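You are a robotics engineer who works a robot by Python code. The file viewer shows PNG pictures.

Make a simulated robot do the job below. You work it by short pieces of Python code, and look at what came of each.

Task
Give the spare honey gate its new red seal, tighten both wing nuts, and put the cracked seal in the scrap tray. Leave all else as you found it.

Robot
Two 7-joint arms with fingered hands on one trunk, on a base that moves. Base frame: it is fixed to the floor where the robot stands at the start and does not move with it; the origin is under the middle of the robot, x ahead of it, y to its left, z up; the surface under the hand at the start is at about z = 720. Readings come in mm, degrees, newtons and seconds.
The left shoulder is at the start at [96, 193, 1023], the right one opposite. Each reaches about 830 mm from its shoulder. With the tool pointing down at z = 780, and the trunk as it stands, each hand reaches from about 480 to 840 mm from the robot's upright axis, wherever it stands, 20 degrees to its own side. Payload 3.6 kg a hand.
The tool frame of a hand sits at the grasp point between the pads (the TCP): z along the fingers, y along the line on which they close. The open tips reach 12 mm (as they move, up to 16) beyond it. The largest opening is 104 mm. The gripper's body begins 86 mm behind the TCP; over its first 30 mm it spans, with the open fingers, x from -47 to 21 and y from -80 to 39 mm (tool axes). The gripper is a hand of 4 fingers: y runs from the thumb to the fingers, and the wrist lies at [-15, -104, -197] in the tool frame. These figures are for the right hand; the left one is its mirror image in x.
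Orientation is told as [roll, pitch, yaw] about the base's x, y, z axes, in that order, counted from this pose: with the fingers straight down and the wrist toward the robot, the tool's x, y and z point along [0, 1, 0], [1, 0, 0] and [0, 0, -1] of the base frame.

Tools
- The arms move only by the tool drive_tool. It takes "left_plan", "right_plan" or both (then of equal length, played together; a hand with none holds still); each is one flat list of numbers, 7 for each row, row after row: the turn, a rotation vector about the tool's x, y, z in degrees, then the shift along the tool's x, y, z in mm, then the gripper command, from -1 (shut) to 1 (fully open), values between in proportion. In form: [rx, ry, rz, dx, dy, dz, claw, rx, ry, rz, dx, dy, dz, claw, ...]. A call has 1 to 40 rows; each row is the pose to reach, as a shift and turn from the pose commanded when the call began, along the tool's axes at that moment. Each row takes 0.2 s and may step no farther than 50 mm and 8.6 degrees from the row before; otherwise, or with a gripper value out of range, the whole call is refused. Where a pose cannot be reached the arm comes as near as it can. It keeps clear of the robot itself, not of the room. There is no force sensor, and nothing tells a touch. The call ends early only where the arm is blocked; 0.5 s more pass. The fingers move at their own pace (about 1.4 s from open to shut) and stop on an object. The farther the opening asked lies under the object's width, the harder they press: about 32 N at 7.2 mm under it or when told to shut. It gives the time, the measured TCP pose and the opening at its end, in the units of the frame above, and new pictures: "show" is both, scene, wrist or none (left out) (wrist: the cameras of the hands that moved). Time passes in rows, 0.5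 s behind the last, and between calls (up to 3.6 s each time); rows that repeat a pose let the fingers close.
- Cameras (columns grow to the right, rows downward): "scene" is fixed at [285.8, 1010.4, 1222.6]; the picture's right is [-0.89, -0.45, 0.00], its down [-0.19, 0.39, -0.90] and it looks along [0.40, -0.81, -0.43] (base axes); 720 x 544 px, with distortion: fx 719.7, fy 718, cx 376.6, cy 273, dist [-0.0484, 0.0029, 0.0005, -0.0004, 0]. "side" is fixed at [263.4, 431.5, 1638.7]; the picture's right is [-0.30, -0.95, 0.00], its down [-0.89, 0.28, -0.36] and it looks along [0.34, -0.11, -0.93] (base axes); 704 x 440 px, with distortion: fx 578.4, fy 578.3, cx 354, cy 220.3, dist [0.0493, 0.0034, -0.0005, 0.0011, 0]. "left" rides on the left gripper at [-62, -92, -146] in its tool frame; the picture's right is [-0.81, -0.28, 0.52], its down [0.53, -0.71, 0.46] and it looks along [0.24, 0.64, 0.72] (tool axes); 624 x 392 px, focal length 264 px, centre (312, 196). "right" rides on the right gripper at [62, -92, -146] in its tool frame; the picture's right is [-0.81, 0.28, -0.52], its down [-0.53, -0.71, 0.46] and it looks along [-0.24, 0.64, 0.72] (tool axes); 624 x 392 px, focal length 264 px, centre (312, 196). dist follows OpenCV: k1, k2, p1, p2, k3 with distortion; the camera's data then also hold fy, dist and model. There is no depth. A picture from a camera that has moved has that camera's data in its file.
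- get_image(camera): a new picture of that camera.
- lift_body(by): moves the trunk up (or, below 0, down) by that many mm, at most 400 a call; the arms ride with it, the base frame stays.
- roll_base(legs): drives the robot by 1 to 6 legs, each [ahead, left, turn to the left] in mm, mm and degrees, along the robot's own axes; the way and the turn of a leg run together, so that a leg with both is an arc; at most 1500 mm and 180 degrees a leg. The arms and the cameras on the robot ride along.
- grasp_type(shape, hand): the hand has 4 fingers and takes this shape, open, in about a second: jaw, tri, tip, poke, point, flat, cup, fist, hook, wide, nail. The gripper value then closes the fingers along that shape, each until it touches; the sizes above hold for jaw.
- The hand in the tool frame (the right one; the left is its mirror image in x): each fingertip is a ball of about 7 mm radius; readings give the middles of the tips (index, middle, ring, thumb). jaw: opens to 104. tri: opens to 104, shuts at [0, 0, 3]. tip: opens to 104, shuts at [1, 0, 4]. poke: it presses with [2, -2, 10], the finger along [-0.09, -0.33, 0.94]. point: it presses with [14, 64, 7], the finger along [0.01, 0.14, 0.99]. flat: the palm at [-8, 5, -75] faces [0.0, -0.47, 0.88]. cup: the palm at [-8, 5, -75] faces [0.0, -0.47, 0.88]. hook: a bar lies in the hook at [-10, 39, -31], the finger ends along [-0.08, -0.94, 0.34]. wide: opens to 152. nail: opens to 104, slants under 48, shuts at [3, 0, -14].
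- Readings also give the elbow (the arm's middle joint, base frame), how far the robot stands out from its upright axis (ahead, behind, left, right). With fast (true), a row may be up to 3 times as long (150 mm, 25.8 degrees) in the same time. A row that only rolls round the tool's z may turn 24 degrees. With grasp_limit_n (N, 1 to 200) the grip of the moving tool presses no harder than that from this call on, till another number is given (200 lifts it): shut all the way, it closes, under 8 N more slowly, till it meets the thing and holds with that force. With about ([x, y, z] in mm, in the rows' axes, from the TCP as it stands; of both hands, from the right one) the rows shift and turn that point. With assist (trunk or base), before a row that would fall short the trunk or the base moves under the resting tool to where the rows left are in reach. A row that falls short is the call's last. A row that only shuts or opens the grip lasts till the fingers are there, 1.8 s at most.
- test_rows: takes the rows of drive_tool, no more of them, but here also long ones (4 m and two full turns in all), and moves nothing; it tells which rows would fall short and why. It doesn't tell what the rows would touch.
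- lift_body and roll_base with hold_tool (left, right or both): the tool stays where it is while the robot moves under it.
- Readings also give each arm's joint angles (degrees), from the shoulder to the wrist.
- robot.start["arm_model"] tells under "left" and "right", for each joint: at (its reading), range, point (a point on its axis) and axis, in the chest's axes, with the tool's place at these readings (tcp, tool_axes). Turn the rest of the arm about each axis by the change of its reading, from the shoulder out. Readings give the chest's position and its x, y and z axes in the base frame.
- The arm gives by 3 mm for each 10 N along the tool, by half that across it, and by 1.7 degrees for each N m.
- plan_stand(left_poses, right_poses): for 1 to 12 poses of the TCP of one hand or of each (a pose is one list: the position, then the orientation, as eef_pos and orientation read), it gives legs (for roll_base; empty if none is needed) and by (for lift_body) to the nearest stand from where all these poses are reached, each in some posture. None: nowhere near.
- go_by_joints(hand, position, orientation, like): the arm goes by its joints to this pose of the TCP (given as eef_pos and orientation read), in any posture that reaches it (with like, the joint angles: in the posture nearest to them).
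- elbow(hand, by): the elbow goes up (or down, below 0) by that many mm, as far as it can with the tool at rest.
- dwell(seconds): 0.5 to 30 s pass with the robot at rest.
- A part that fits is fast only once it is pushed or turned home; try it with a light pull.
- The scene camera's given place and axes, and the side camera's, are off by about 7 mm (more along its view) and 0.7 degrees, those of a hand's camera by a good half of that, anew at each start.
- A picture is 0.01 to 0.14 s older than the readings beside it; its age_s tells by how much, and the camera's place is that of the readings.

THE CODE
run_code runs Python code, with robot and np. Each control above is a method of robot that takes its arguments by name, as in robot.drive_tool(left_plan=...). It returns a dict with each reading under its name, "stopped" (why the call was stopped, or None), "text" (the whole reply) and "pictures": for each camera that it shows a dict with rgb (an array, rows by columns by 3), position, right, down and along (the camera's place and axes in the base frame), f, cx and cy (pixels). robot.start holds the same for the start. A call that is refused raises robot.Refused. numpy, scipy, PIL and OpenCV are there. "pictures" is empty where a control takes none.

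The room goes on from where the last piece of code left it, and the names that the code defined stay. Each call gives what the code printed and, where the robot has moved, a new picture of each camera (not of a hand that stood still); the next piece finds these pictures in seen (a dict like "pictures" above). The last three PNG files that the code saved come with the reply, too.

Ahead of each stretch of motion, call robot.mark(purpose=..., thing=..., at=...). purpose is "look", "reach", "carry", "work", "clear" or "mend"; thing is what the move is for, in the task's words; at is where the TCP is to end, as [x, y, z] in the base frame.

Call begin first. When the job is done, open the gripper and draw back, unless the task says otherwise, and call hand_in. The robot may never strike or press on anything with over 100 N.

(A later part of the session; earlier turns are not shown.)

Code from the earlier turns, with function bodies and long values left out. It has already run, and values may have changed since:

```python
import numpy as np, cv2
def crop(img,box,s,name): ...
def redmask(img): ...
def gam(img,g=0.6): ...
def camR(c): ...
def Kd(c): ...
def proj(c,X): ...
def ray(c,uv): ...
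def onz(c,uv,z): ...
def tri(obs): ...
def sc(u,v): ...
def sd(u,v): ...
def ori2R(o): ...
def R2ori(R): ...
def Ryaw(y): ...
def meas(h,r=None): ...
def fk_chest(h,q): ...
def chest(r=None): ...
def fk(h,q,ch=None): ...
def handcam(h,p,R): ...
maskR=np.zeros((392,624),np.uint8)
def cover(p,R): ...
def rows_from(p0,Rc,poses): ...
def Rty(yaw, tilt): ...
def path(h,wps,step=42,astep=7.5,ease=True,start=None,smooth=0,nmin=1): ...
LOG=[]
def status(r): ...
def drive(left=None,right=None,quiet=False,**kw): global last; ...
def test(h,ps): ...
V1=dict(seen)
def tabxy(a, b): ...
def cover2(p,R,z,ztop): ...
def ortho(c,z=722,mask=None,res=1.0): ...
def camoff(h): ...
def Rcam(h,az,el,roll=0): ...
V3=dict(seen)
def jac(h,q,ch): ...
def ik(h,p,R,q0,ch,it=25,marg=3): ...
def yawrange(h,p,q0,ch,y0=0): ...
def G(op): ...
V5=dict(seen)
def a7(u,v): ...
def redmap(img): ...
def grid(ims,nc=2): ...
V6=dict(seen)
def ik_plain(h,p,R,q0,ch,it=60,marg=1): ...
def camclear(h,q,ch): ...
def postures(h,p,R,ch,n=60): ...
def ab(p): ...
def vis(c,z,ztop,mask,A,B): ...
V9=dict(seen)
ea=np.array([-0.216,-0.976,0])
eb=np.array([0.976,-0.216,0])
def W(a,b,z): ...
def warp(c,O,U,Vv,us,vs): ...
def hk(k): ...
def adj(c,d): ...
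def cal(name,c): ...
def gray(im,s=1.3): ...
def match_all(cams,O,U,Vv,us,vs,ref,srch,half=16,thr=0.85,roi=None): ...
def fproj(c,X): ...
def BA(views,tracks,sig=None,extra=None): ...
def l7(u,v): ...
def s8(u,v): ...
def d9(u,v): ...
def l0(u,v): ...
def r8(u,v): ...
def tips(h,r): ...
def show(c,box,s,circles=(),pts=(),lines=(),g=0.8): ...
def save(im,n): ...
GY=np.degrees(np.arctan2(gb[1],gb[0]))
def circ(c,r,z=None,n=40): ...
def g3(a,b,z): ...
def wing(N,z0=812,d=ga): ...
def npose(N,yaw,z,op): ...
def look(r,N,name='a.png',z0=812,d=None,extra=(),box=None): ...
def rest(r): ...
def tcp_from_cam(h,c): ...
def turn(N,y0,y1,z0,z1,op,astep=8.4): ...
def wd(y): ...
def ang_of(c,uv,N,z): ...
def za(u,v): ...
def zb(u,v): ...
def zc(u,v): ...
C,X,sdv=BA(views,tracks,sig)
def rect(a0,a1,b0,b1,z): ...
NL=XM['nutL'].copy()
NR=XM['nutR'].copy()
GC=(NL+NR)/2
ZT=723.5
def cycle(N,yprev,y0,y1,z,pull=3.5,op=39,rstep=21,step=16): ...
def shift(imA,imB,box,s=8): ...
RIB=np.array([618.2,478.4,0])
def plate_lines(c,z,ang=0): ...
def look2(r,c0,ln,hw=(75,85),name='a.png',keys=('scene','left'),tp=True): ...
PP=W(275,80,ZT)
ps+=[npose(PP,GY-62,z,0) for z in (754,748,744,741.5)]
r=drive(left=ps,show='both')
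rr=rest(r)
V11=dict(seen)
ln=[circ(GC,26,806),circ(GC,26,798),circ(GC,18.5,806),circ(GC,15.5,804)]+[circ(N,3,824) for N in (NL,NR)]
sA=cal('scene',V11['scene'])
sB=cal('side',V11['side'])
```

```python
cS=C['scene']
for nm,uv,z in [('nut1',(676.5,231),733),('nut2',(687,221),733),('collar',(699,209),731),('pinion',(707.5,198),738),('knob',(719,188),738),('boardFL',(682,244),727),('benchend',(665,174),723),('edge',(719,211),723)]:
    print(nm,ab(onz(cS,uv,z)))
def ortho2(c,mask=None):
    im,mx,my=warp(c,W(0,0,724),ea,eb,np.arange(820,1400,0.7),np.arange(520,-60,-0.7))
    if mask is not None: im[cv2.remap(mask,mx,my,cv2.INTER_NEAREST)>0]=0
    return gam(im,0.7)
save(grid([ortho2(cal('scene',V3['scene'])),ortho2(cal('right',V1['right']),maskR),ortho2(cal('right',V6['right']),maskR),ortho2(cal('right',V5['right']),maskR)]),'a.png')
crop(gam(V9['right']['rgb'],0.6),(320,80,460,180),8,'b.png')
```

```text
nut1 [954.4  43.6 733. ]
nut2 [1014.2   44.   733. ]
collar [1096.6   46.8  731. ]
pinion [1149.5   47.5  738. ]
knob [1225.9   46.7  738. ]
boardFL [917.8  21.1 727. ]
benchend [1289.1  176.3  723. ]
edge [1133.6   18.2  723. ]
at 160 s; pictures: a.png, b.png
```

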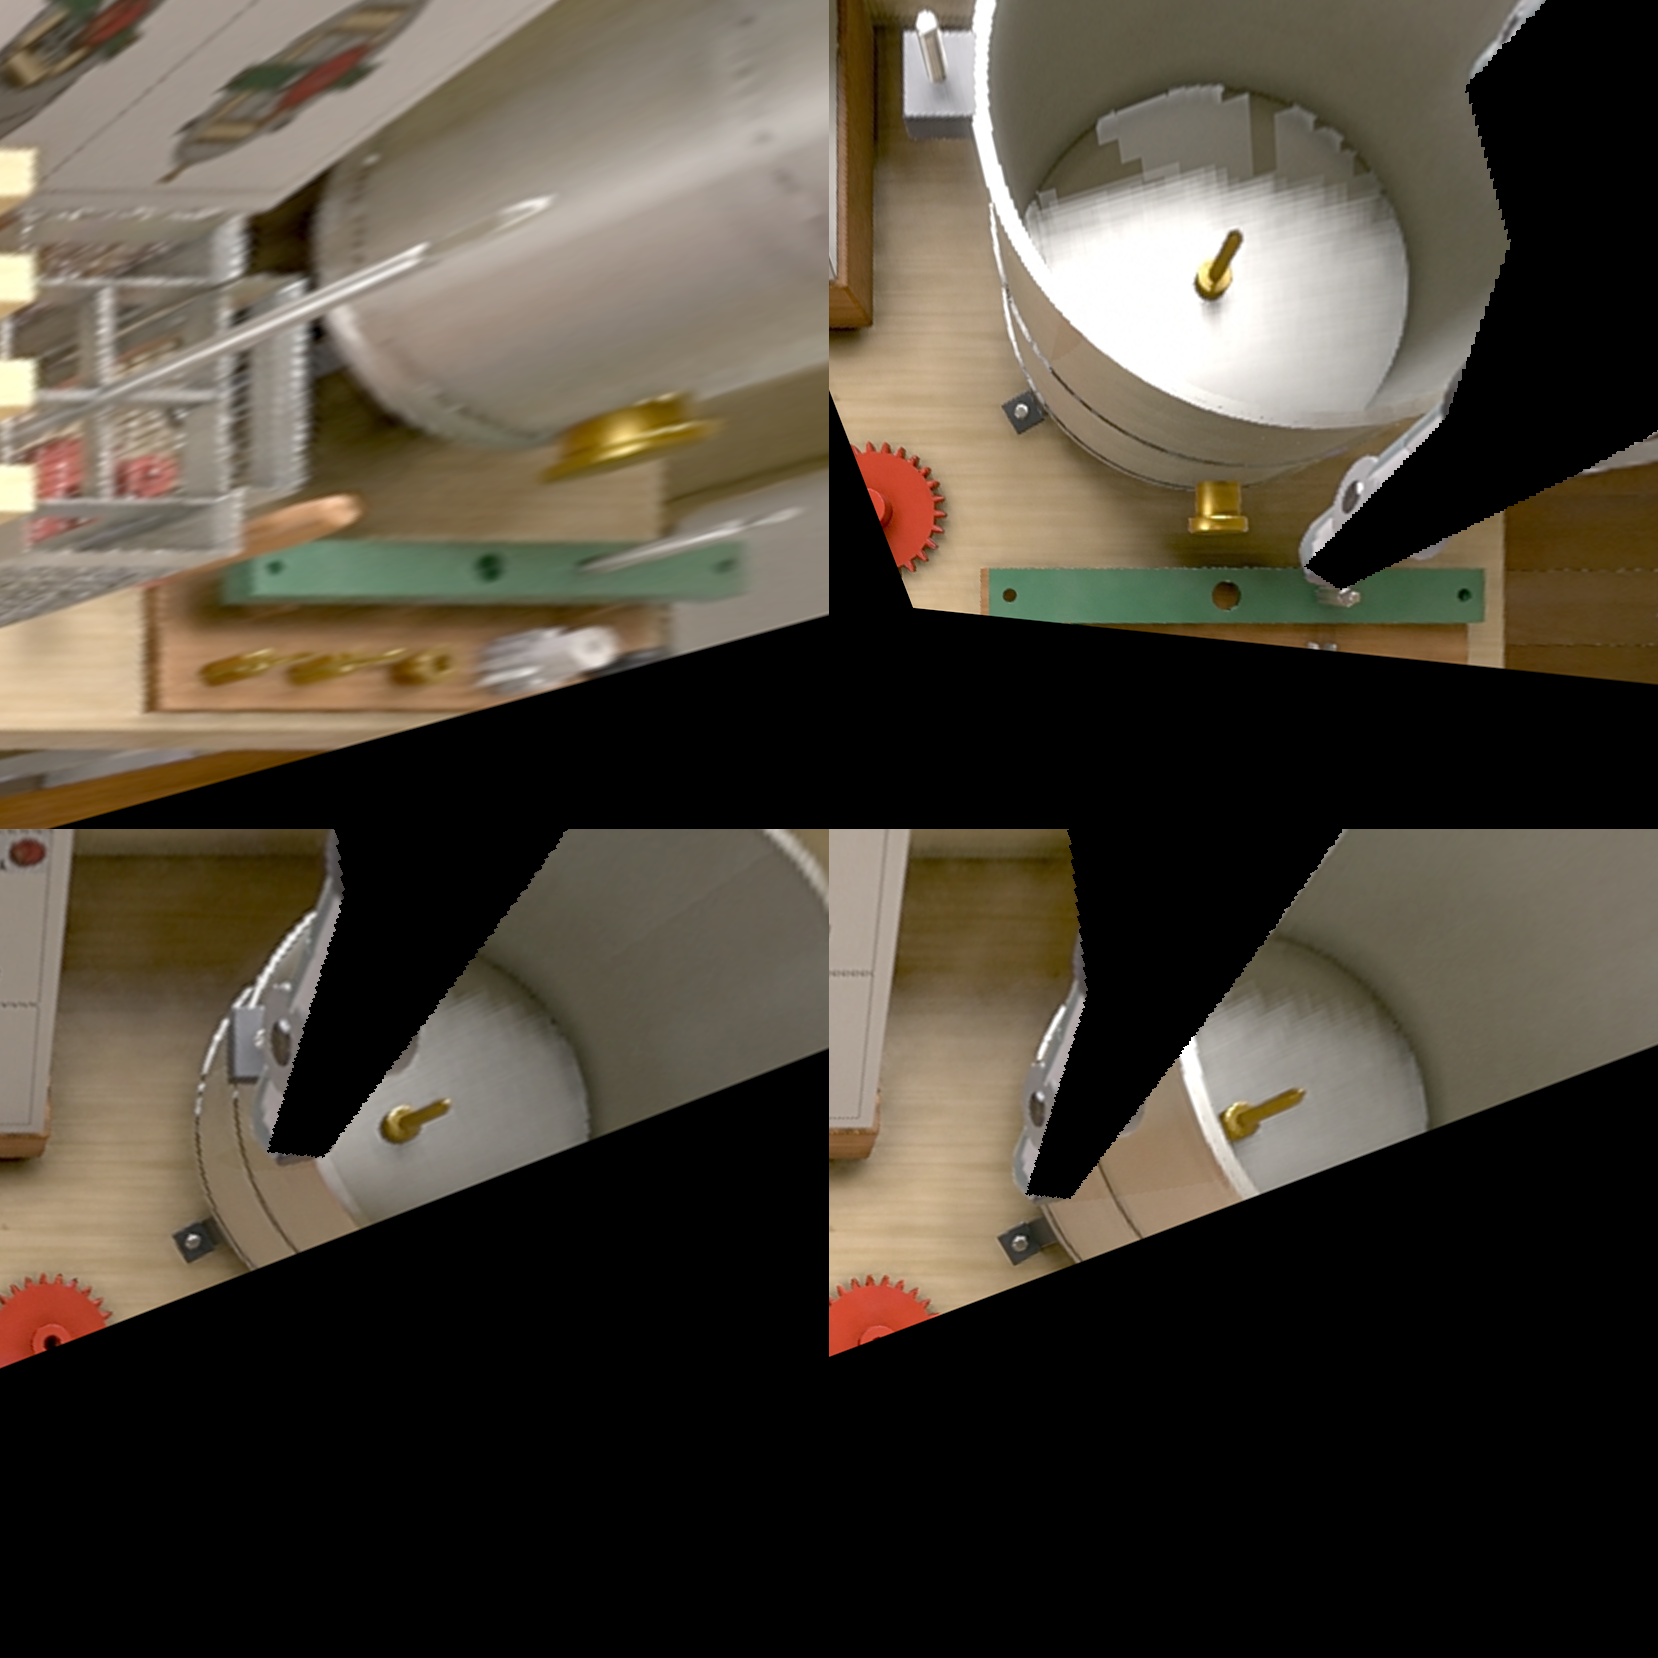

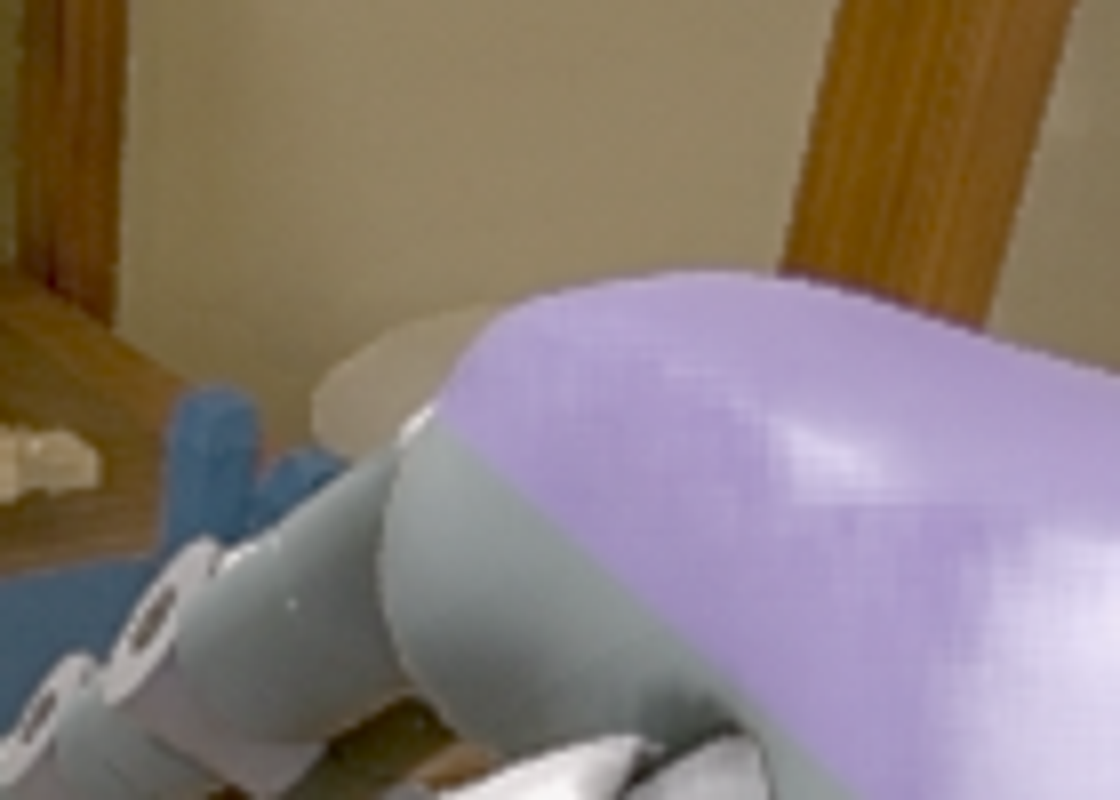

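```python
print([ab(onz(cal('right',V9['right']),(372,128),z)) for z in (450,400,300,200)])
robot.mark(purpose='clear',thing='gate plate',at=[float(PP[0]),float(PP[1]),790.0])
r=drive(left=[npose(PP,GY-62,741.5,26)],quiet=True)
robot.mark(purpose='reach',thing='cracked seal',at=[float(GC[0]),float(GC[1]),807.0])
ps=path('left',[npose(PP,GY-58,790,36),npose(W(245,105,0),GY-38,852,56),npose(GC,GY,852,72),npose(GC,GY,807.2,72)],step=36,astep=8.2,smooth=0.7)
print(len(ps),test('left',ps))
r=drive(left=ps,show='both')
rr=rest(r); look2(rr,[GC[0],GC[1],803],[circ(GC,26.5,806),circ(GC,26.5,798)],hw=(60,75)); print(r['left_fingertips'])
```

```text
[array([1242.6,  164.5,  450. ]), array([1328.3,  283.5,  400. ]), array([1499.6,  521.4,  300. ]), array([1670.9,  759.4,  200. ])]
11 every row is in reach
left [619.3 479.9 807.8] [ -0.2   0.1 -12.3] open 73.6 err [1.1 1.1 0.6] [-0.2  0.1  0.1] q [105.2, 74.4, -96.9, 111.7, 45.8, -45.9, 56.7]
right [  66.7 -183.8  536.7] [ 36.5 -13.4 -51.7] open 103.8 err [-1.5  3.4  3. ] [ 0.1  0.1 -0.2] q [21.7, 52.0, -108.3, 52.0, -73.2, -83.9, -134.4]
t 164.5 stopped None chest [107.7, 263.8, 1144.8] base [51.8, 275.3, -12.2]
[[-9.6, 43.0, 4.8], [9.0, 41.7, 3.9], [25.1, -7.3, -54.4], [0.6, -44.8, 2.9]]
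at 165 s; pictures: scene, left, side, a.png
```

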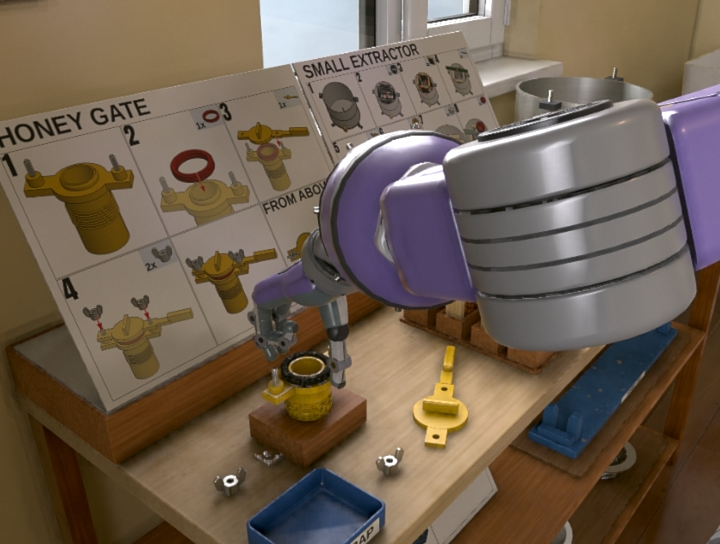

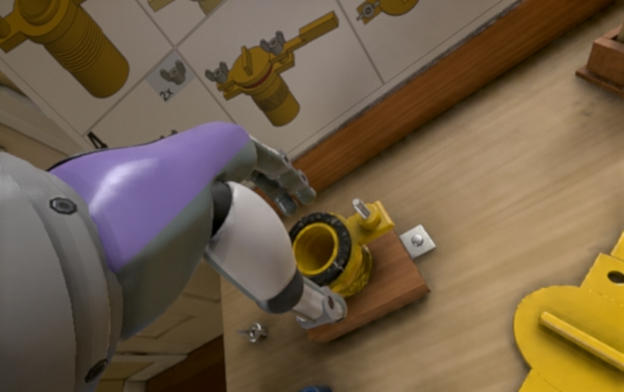

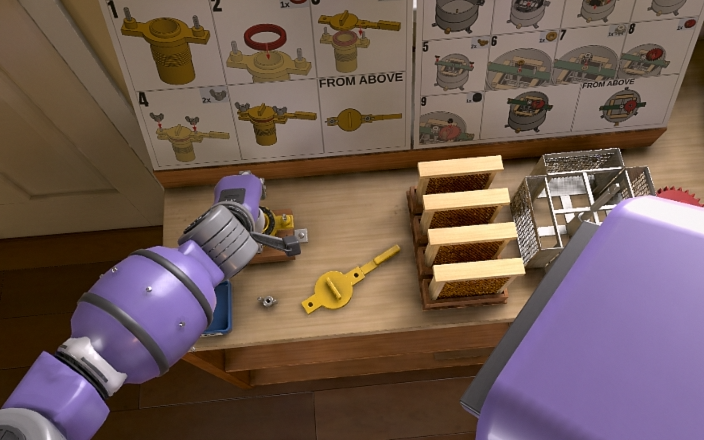

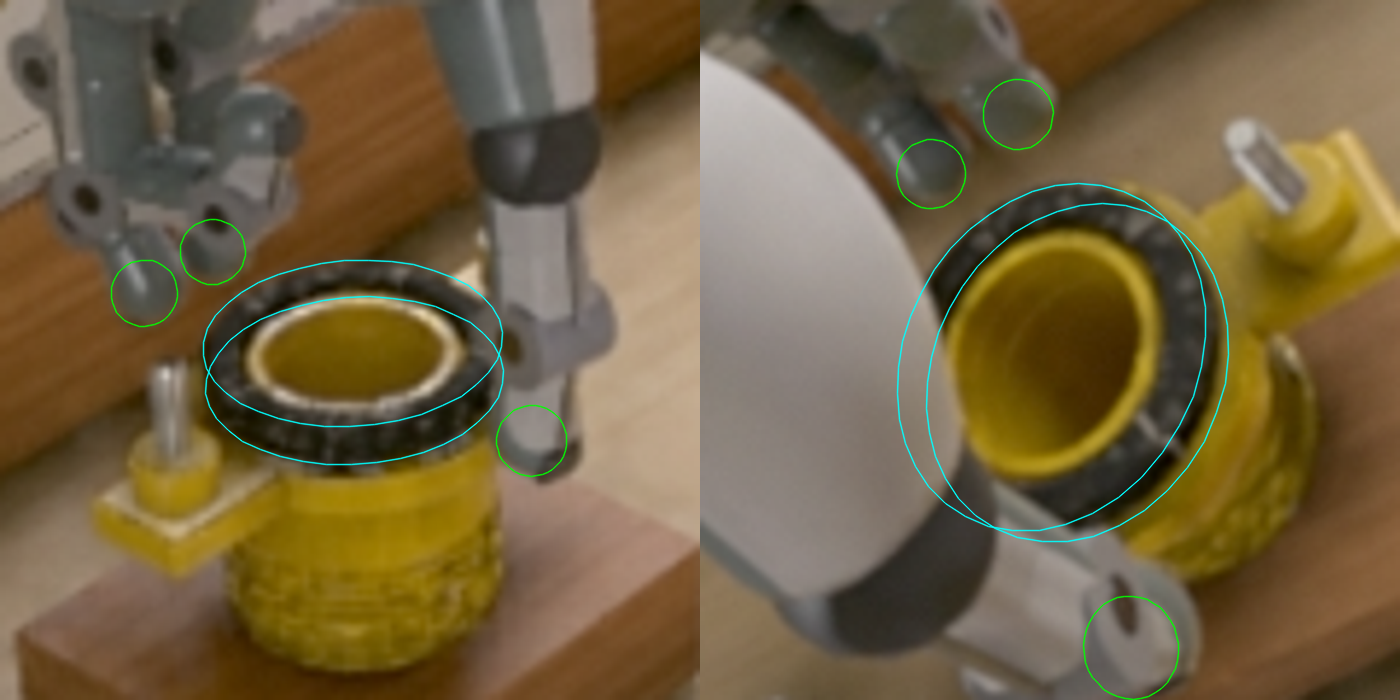

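```python
robot.mark(purpose='carry',thing='cracked seal',at=[float(GC[0]),float(GC[1]),838.0])
r=drive(left=[npose(GC,GY,807.2,0)],grasp_limit_n=14,quiet=True); print(r['left_opening'],r['left_fingertips'],r['left_eef_pos'])
if 44<r['left_opening']<55:
    r=drive(left=[npose(GC,GY,807.2+d,0) for d in (3,8,15,23,31)],show='both')
rr=rest(r); look2(rr,[GC[0],GC[1],820],[circ(GC,26.5,837),circ(GC,26.5,829)],hw=(60,75)); print(r['left_fingertips'])
```

```text
53.7 [[-9.5, 34.0, 4.3], [8.5, 29.7, 4.1], [25.1, -7.3, -54.4], [0.4, -35.6, 3.5]] [619.0, 479.7, 808.0]
left [616.6 478.4 836.9] [ -0.1   0.  -12.4] open 19.6 err [-1.6 -0.4 -1.3] [-0.1  0.   0. ] q [107.9, 76.3, -94.6, 114.5, 50.2, -49.7, 53.6]
right [  66.6 -183.7  536.6] [ 36.5 -13.4 -51.7] open 103.8 err [-1.6  3.5  2.9] [ 0.1  0.1 -0.2] q [21.7, 52.0, -108.3, 51.9, -73.2, -83.9, -134.4]
t 167.5 stopped None chest [107.7, 263.7, 1144.8] base [51.8, 275.3, -12.2]
[[-9.1, 17.6, 4.1], [9.1, 16.3, 2.7], [25.1, -7.3, -54.4], [0.0, -17.2, 2.3]]
at 168 s; pictures: scene, left, side, a.png
```

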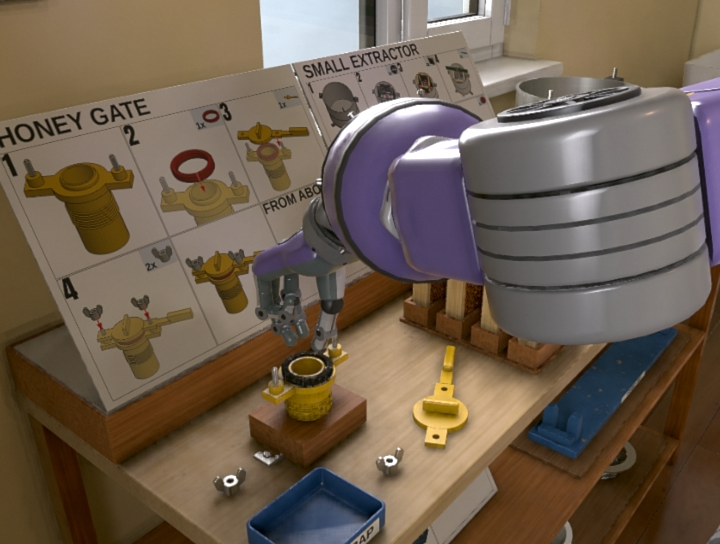

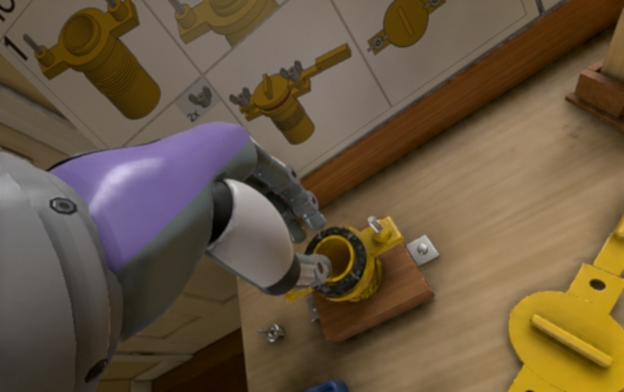

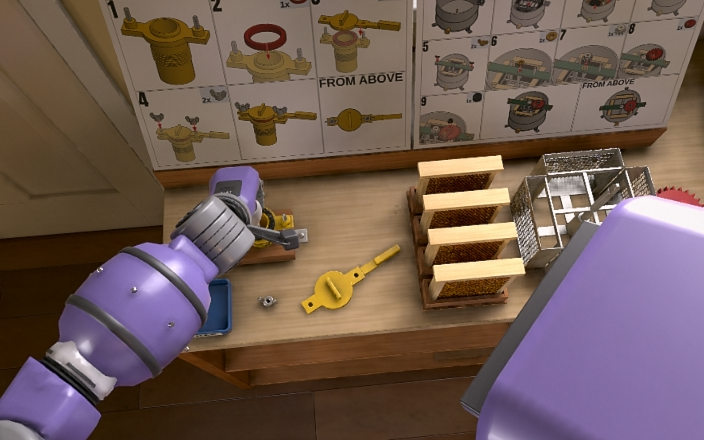

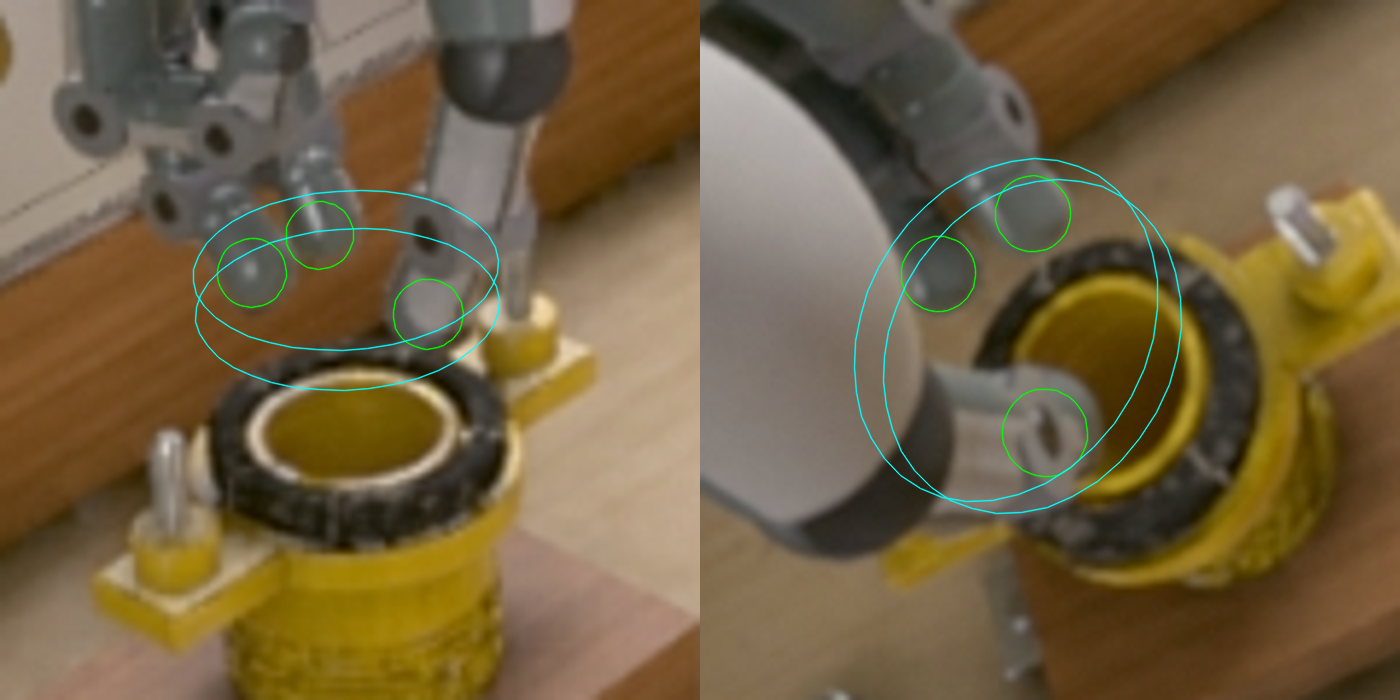

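```python
robot.mark(purpose='mend',thing='cracked seal',at=[float(GC[0]),float(GC[1]),809.4])
r=drive(left=[npose(GC,GY,838.2,68),npose(GC,GY,826,68),npose(GC,GY,814,68),npose(GC,GY,809.4,68),npose(GC,GY,809.4,68),npose(GC,GY,809.4,0)],grasp_limit_n=16,show='both')
rr=rest(r); look2(rr,[GC[0],GC[1],803],[circ(GC,26.5,806),circ(GC,26.5,798)],hw=(50,65)); print(r['left_fingertips'])
```

```text
left [618.9 478.9 808.1] [ -0.1   0.  -12.3] open 47.7 err [ 0.7  0.1 -1.3] [-0.1  0.   0.1] q [104.0, 74.7, -95.4, 112.1, 45.7, -46.4, 56.5]
right [  66.7 -183.7  536.6] [ 36.5 -13.4 -51.7] open 103.8 err [-1.5  3.5  2.9] [ 0.1  0.1 -0.2] q [21.7, 52.0, -108.3, 51.9, -73.2, -83.9, -134.4]
t 171.1 stopped None chest [107.9, 263.7, 1144.7] base [51.8, 275.3, -12.2]
[[-8.9, 28.6, 3.8], [8.8, 28.5, 3.0], [25.2, -7.5, -55.7], [0.1, -33.8, 2.9]]
at 171 s; pictures: scene, left, side, a.png
```

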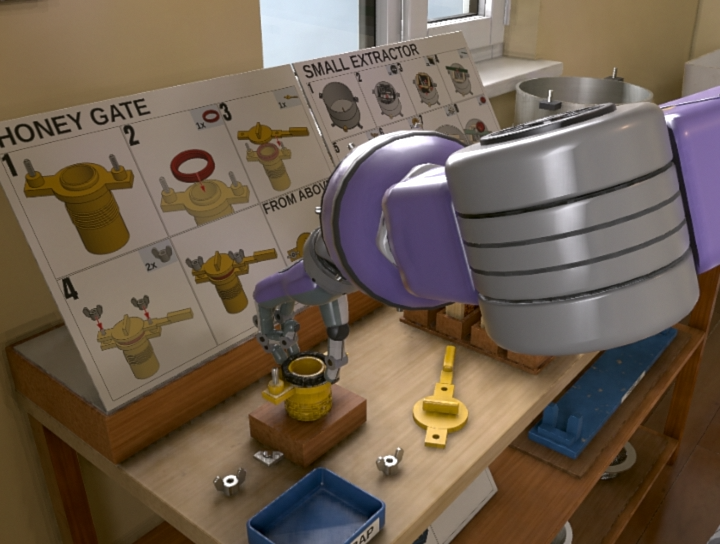

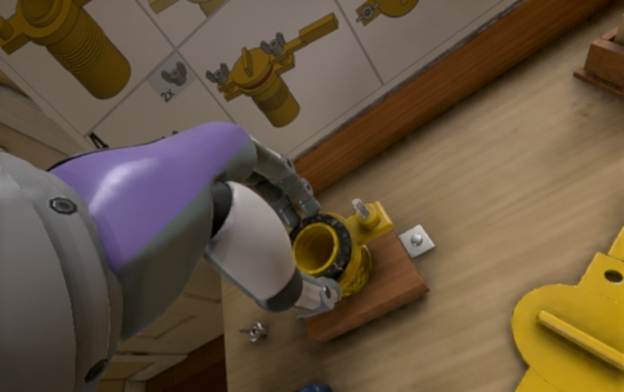

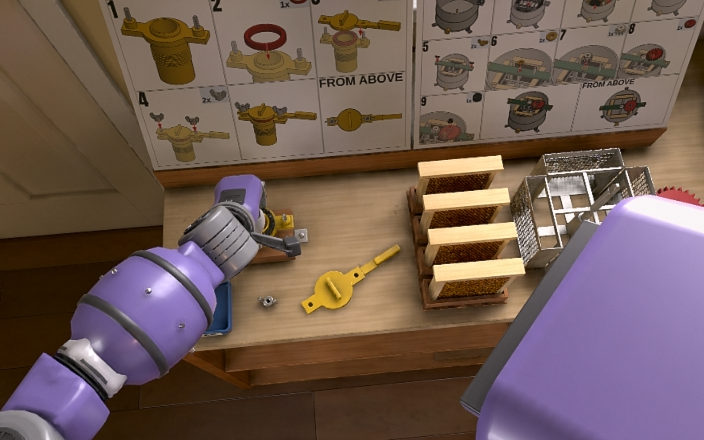

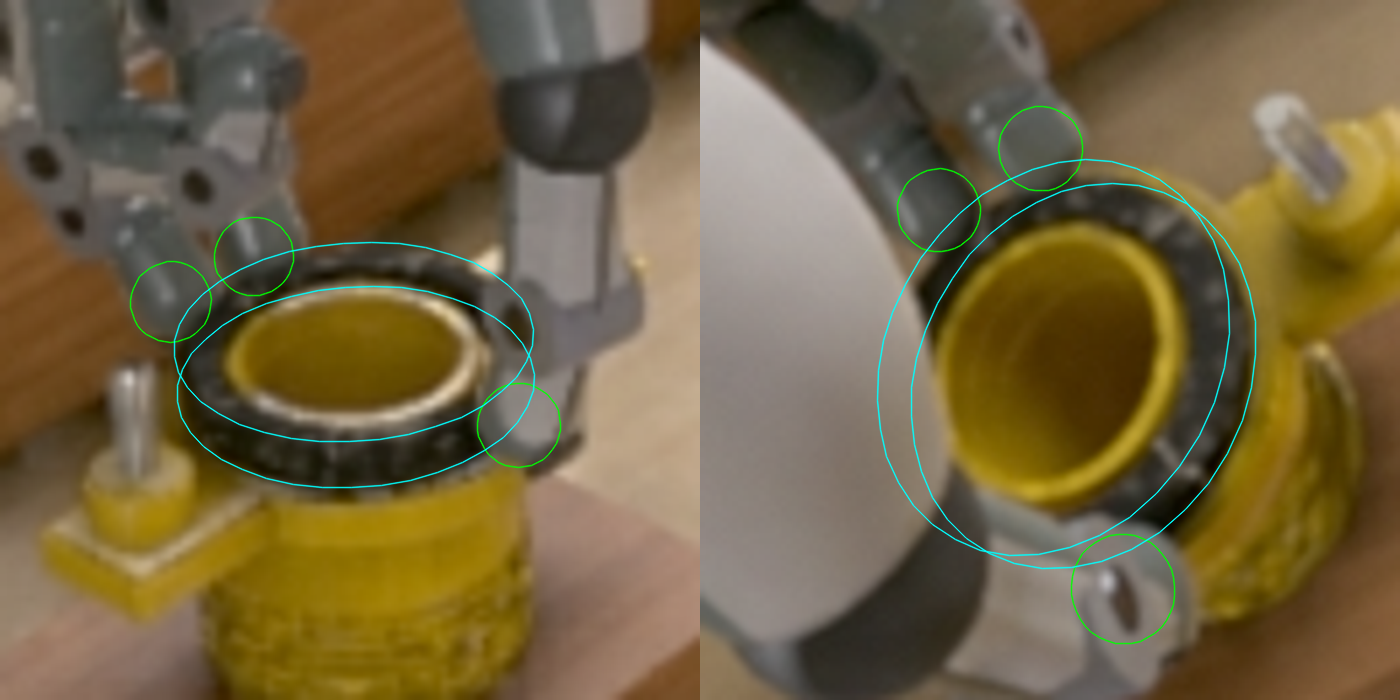

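```python
robot.mark(purpose='carry',thing='cracked seal',at=[float(GC[0]),float(GC[1]),838.0])
r=drive(left=[npose(GC,GY,809.4+d,0) for d in (1.5,3.5,6,9,13,19,28)],show='both')
rr=rest(r); look2(rr,[GC[0],GC[1],820],[circ(GC,26.5,834),circ(GC,26.5,826)],hw=(60,75)); print(r['left_fingertips'])
```

```text
left [617.7 479.  837.5] [ -0.1   0.1 -12.3] open 13.7 err [-0.5  0.2  0.1] [-0.1  0.1  0.1] q [106.6, 76.1, -93.2, 114.2, 50.2, -49.9, 53.4]
right [  66.6 -183.7  536.6] [ 36.5 -13.4 -51.7] open 103.8 err [-1.6  3.5  2.9] [ 0.1  0.1 -0.2] q [21.7, 52.0, -108.3, 51.9, -73.2, -83.9, -134.4]
t 173.0 stopped None chest [107.7, 263.8, 1144.8] base [51.8, 275.3, -12.2]
[[-8.5, 12.5, 3.6], [9.0, 12.8, 4.0], [25.2, -7.5, -55.7], [-0.5, -15.9, 2.8]]
at 173 s; pictures: scene, left, side, a.png
```

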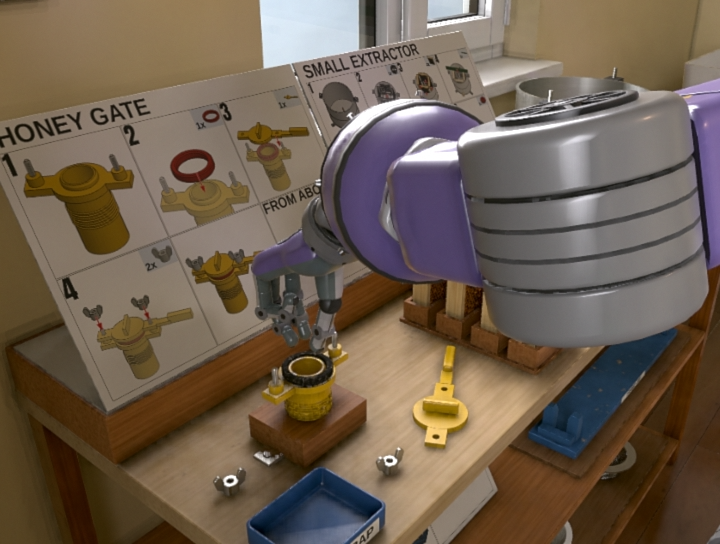

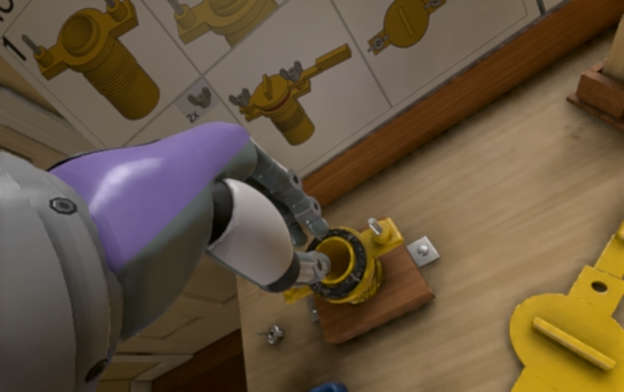

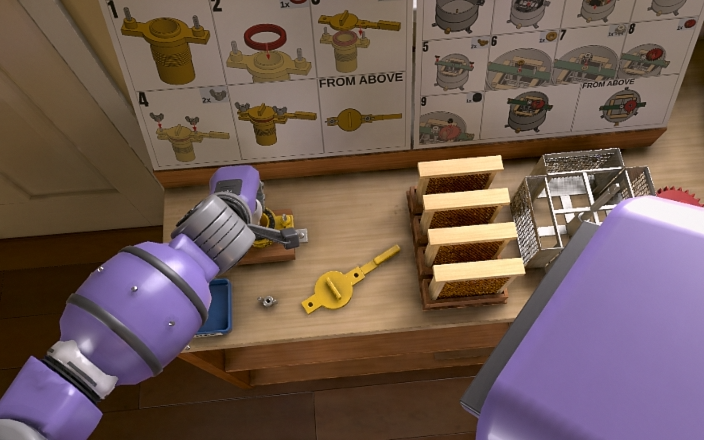

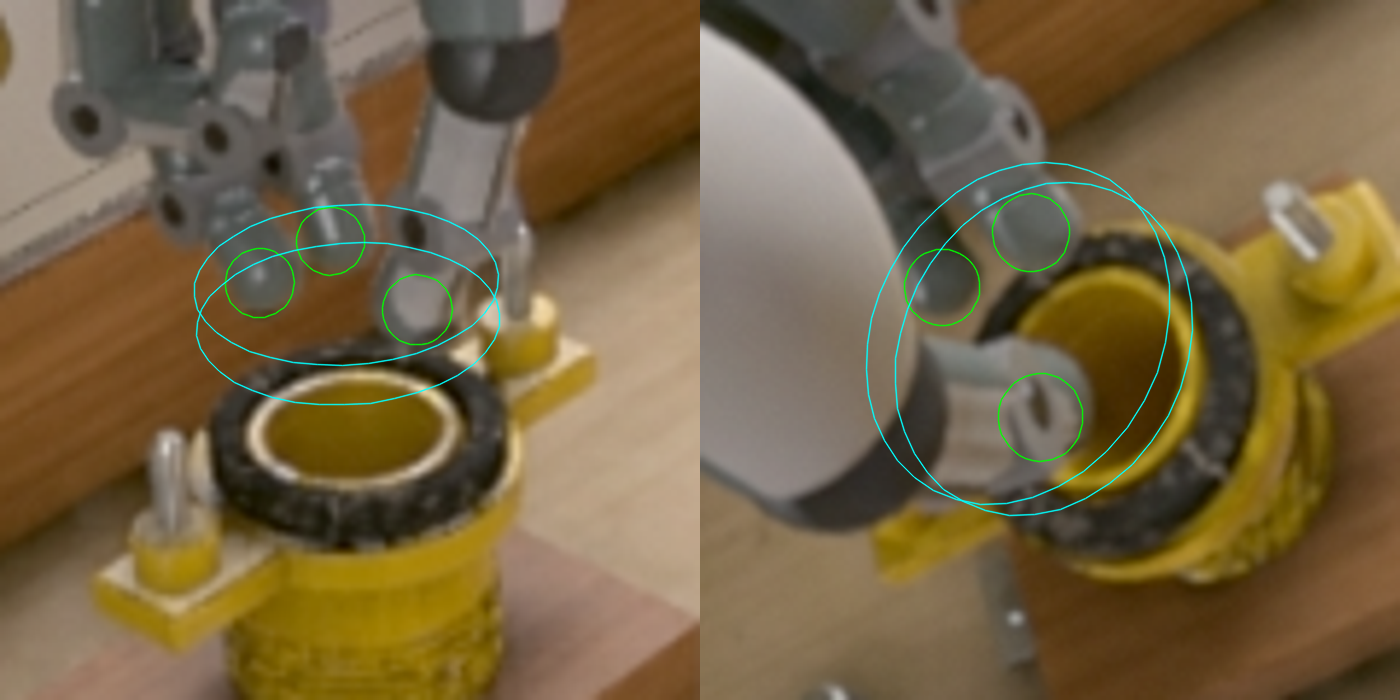

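```python
Lx=[x for x in LOG if 'scene' in x['pictures']][-4:]
for x in Lx: print(x['time_s'],x['left_eef_pos'],x['left_opening'])
ln=[circ(GC,26.5,802),circ(GC,30.5,798),circ(GC,18.5,803.5)]
save(grid([show(C['scene']|{'rgb':x['pictures']['scene']['rgb']},(268,338,348,398),10,lines=ln,g=0.55) for x in Lx]),'a.png')
save(grid([show(cal('left',x['pictures']['left']),(280,190,380,320),6,lines=ln,g=0.55) for x in Lx],2),'b.png')
Lr=[x for x in LOG if abs(x['time_s']-91.3)<0.1][0]
save(show(cal('left',Lr['pictures']['left']),(380,20,570,150),7,lines=[circ(GC,26.5,802),circ(GC,30.5,798),circ(GC,30.5,792),circ(GC,30.5,806)],g=0.55),'c.png')
```

```text
164.5 [619.3, 479.9, 807.8] 73.6
167.5 [616.6, 478.4, 836.9] 19.6
171.1 [618.9, 478.9, 808.1] 47.7
173.0 [617.7, 479.0, 837.5] 13.7
at 173 s; pictures: a.png, b.png, c.png
```

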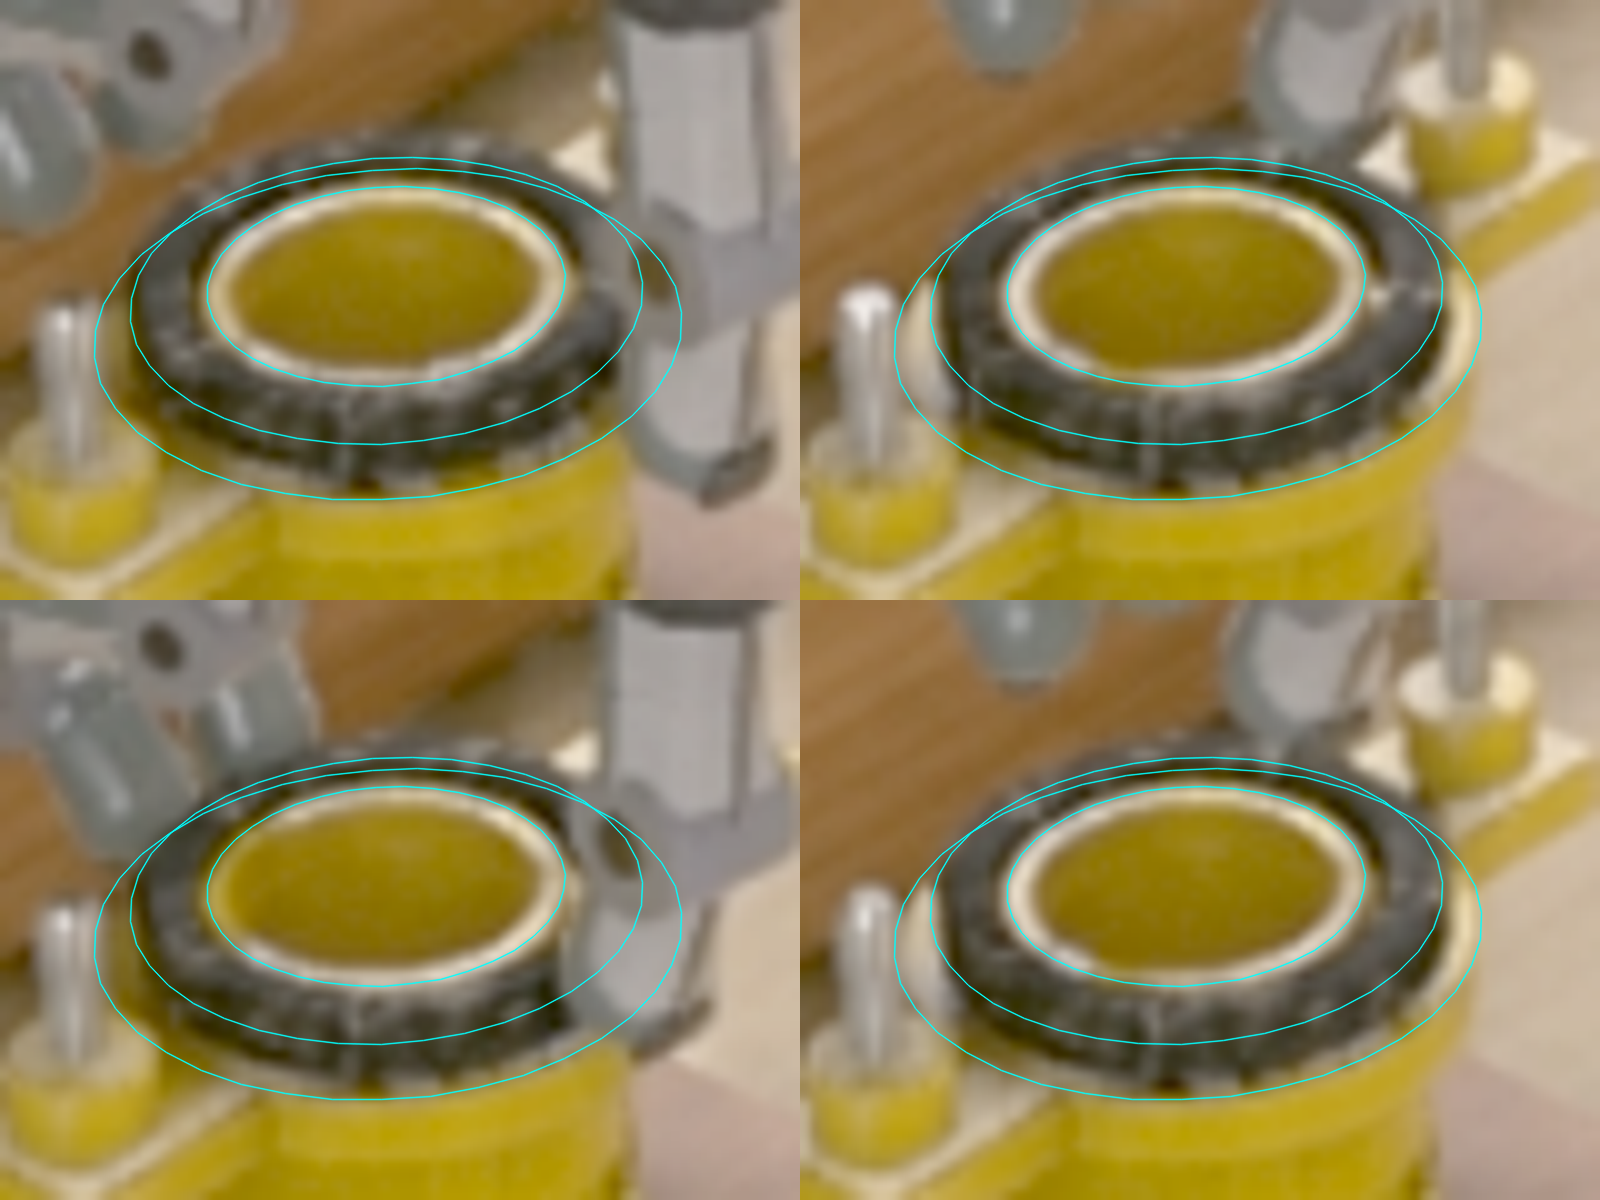

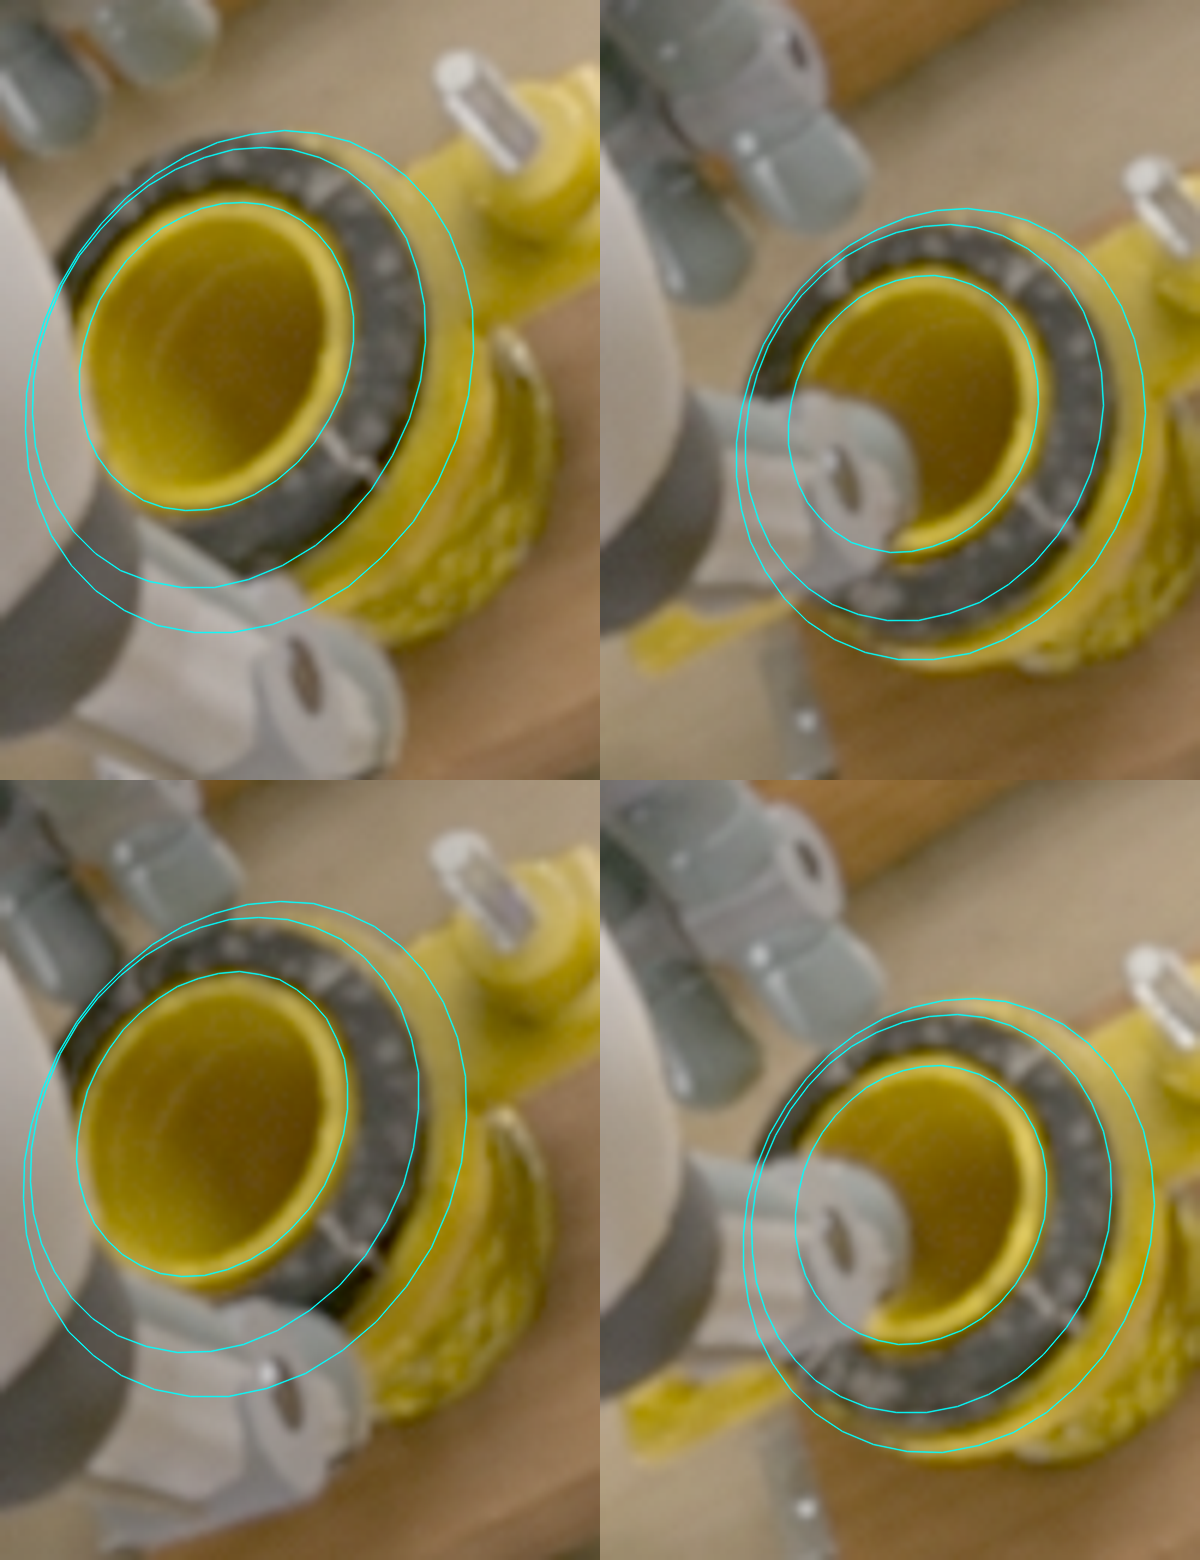

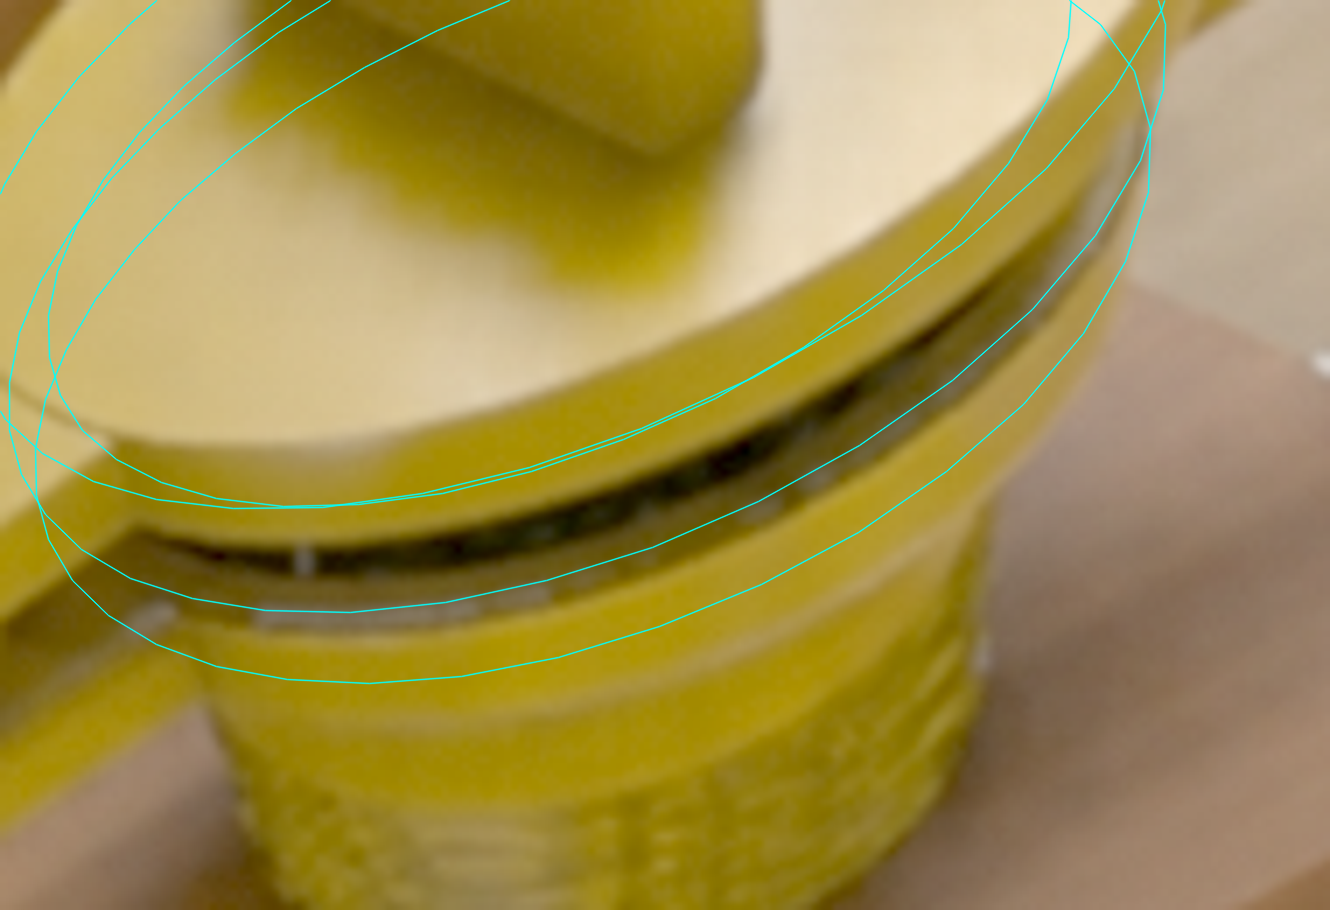

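```python
import inspect
P={}
for c in ['scene','side','left','right']:
    r_=robot.get_image(camera=c)
    P[c]=r_['pictures'][c]
from PIL import Image
Image.fromarray(P['scene']['rgb']).resize((1440,1088),Image.LANCZOS).save('s1.png')
Image.fromarray(P['side']['rgb']).resize((1408,880),Image.LANCZOS).save('s2.png')
Image.fromarray(P['left']['rgb']).resize((1248,784),Image.LANCZOS).save('s3.png')
print(r_['text'])
```

```text
taken
at 173 s; pictures: s1.png, s2.png, s3.png
```

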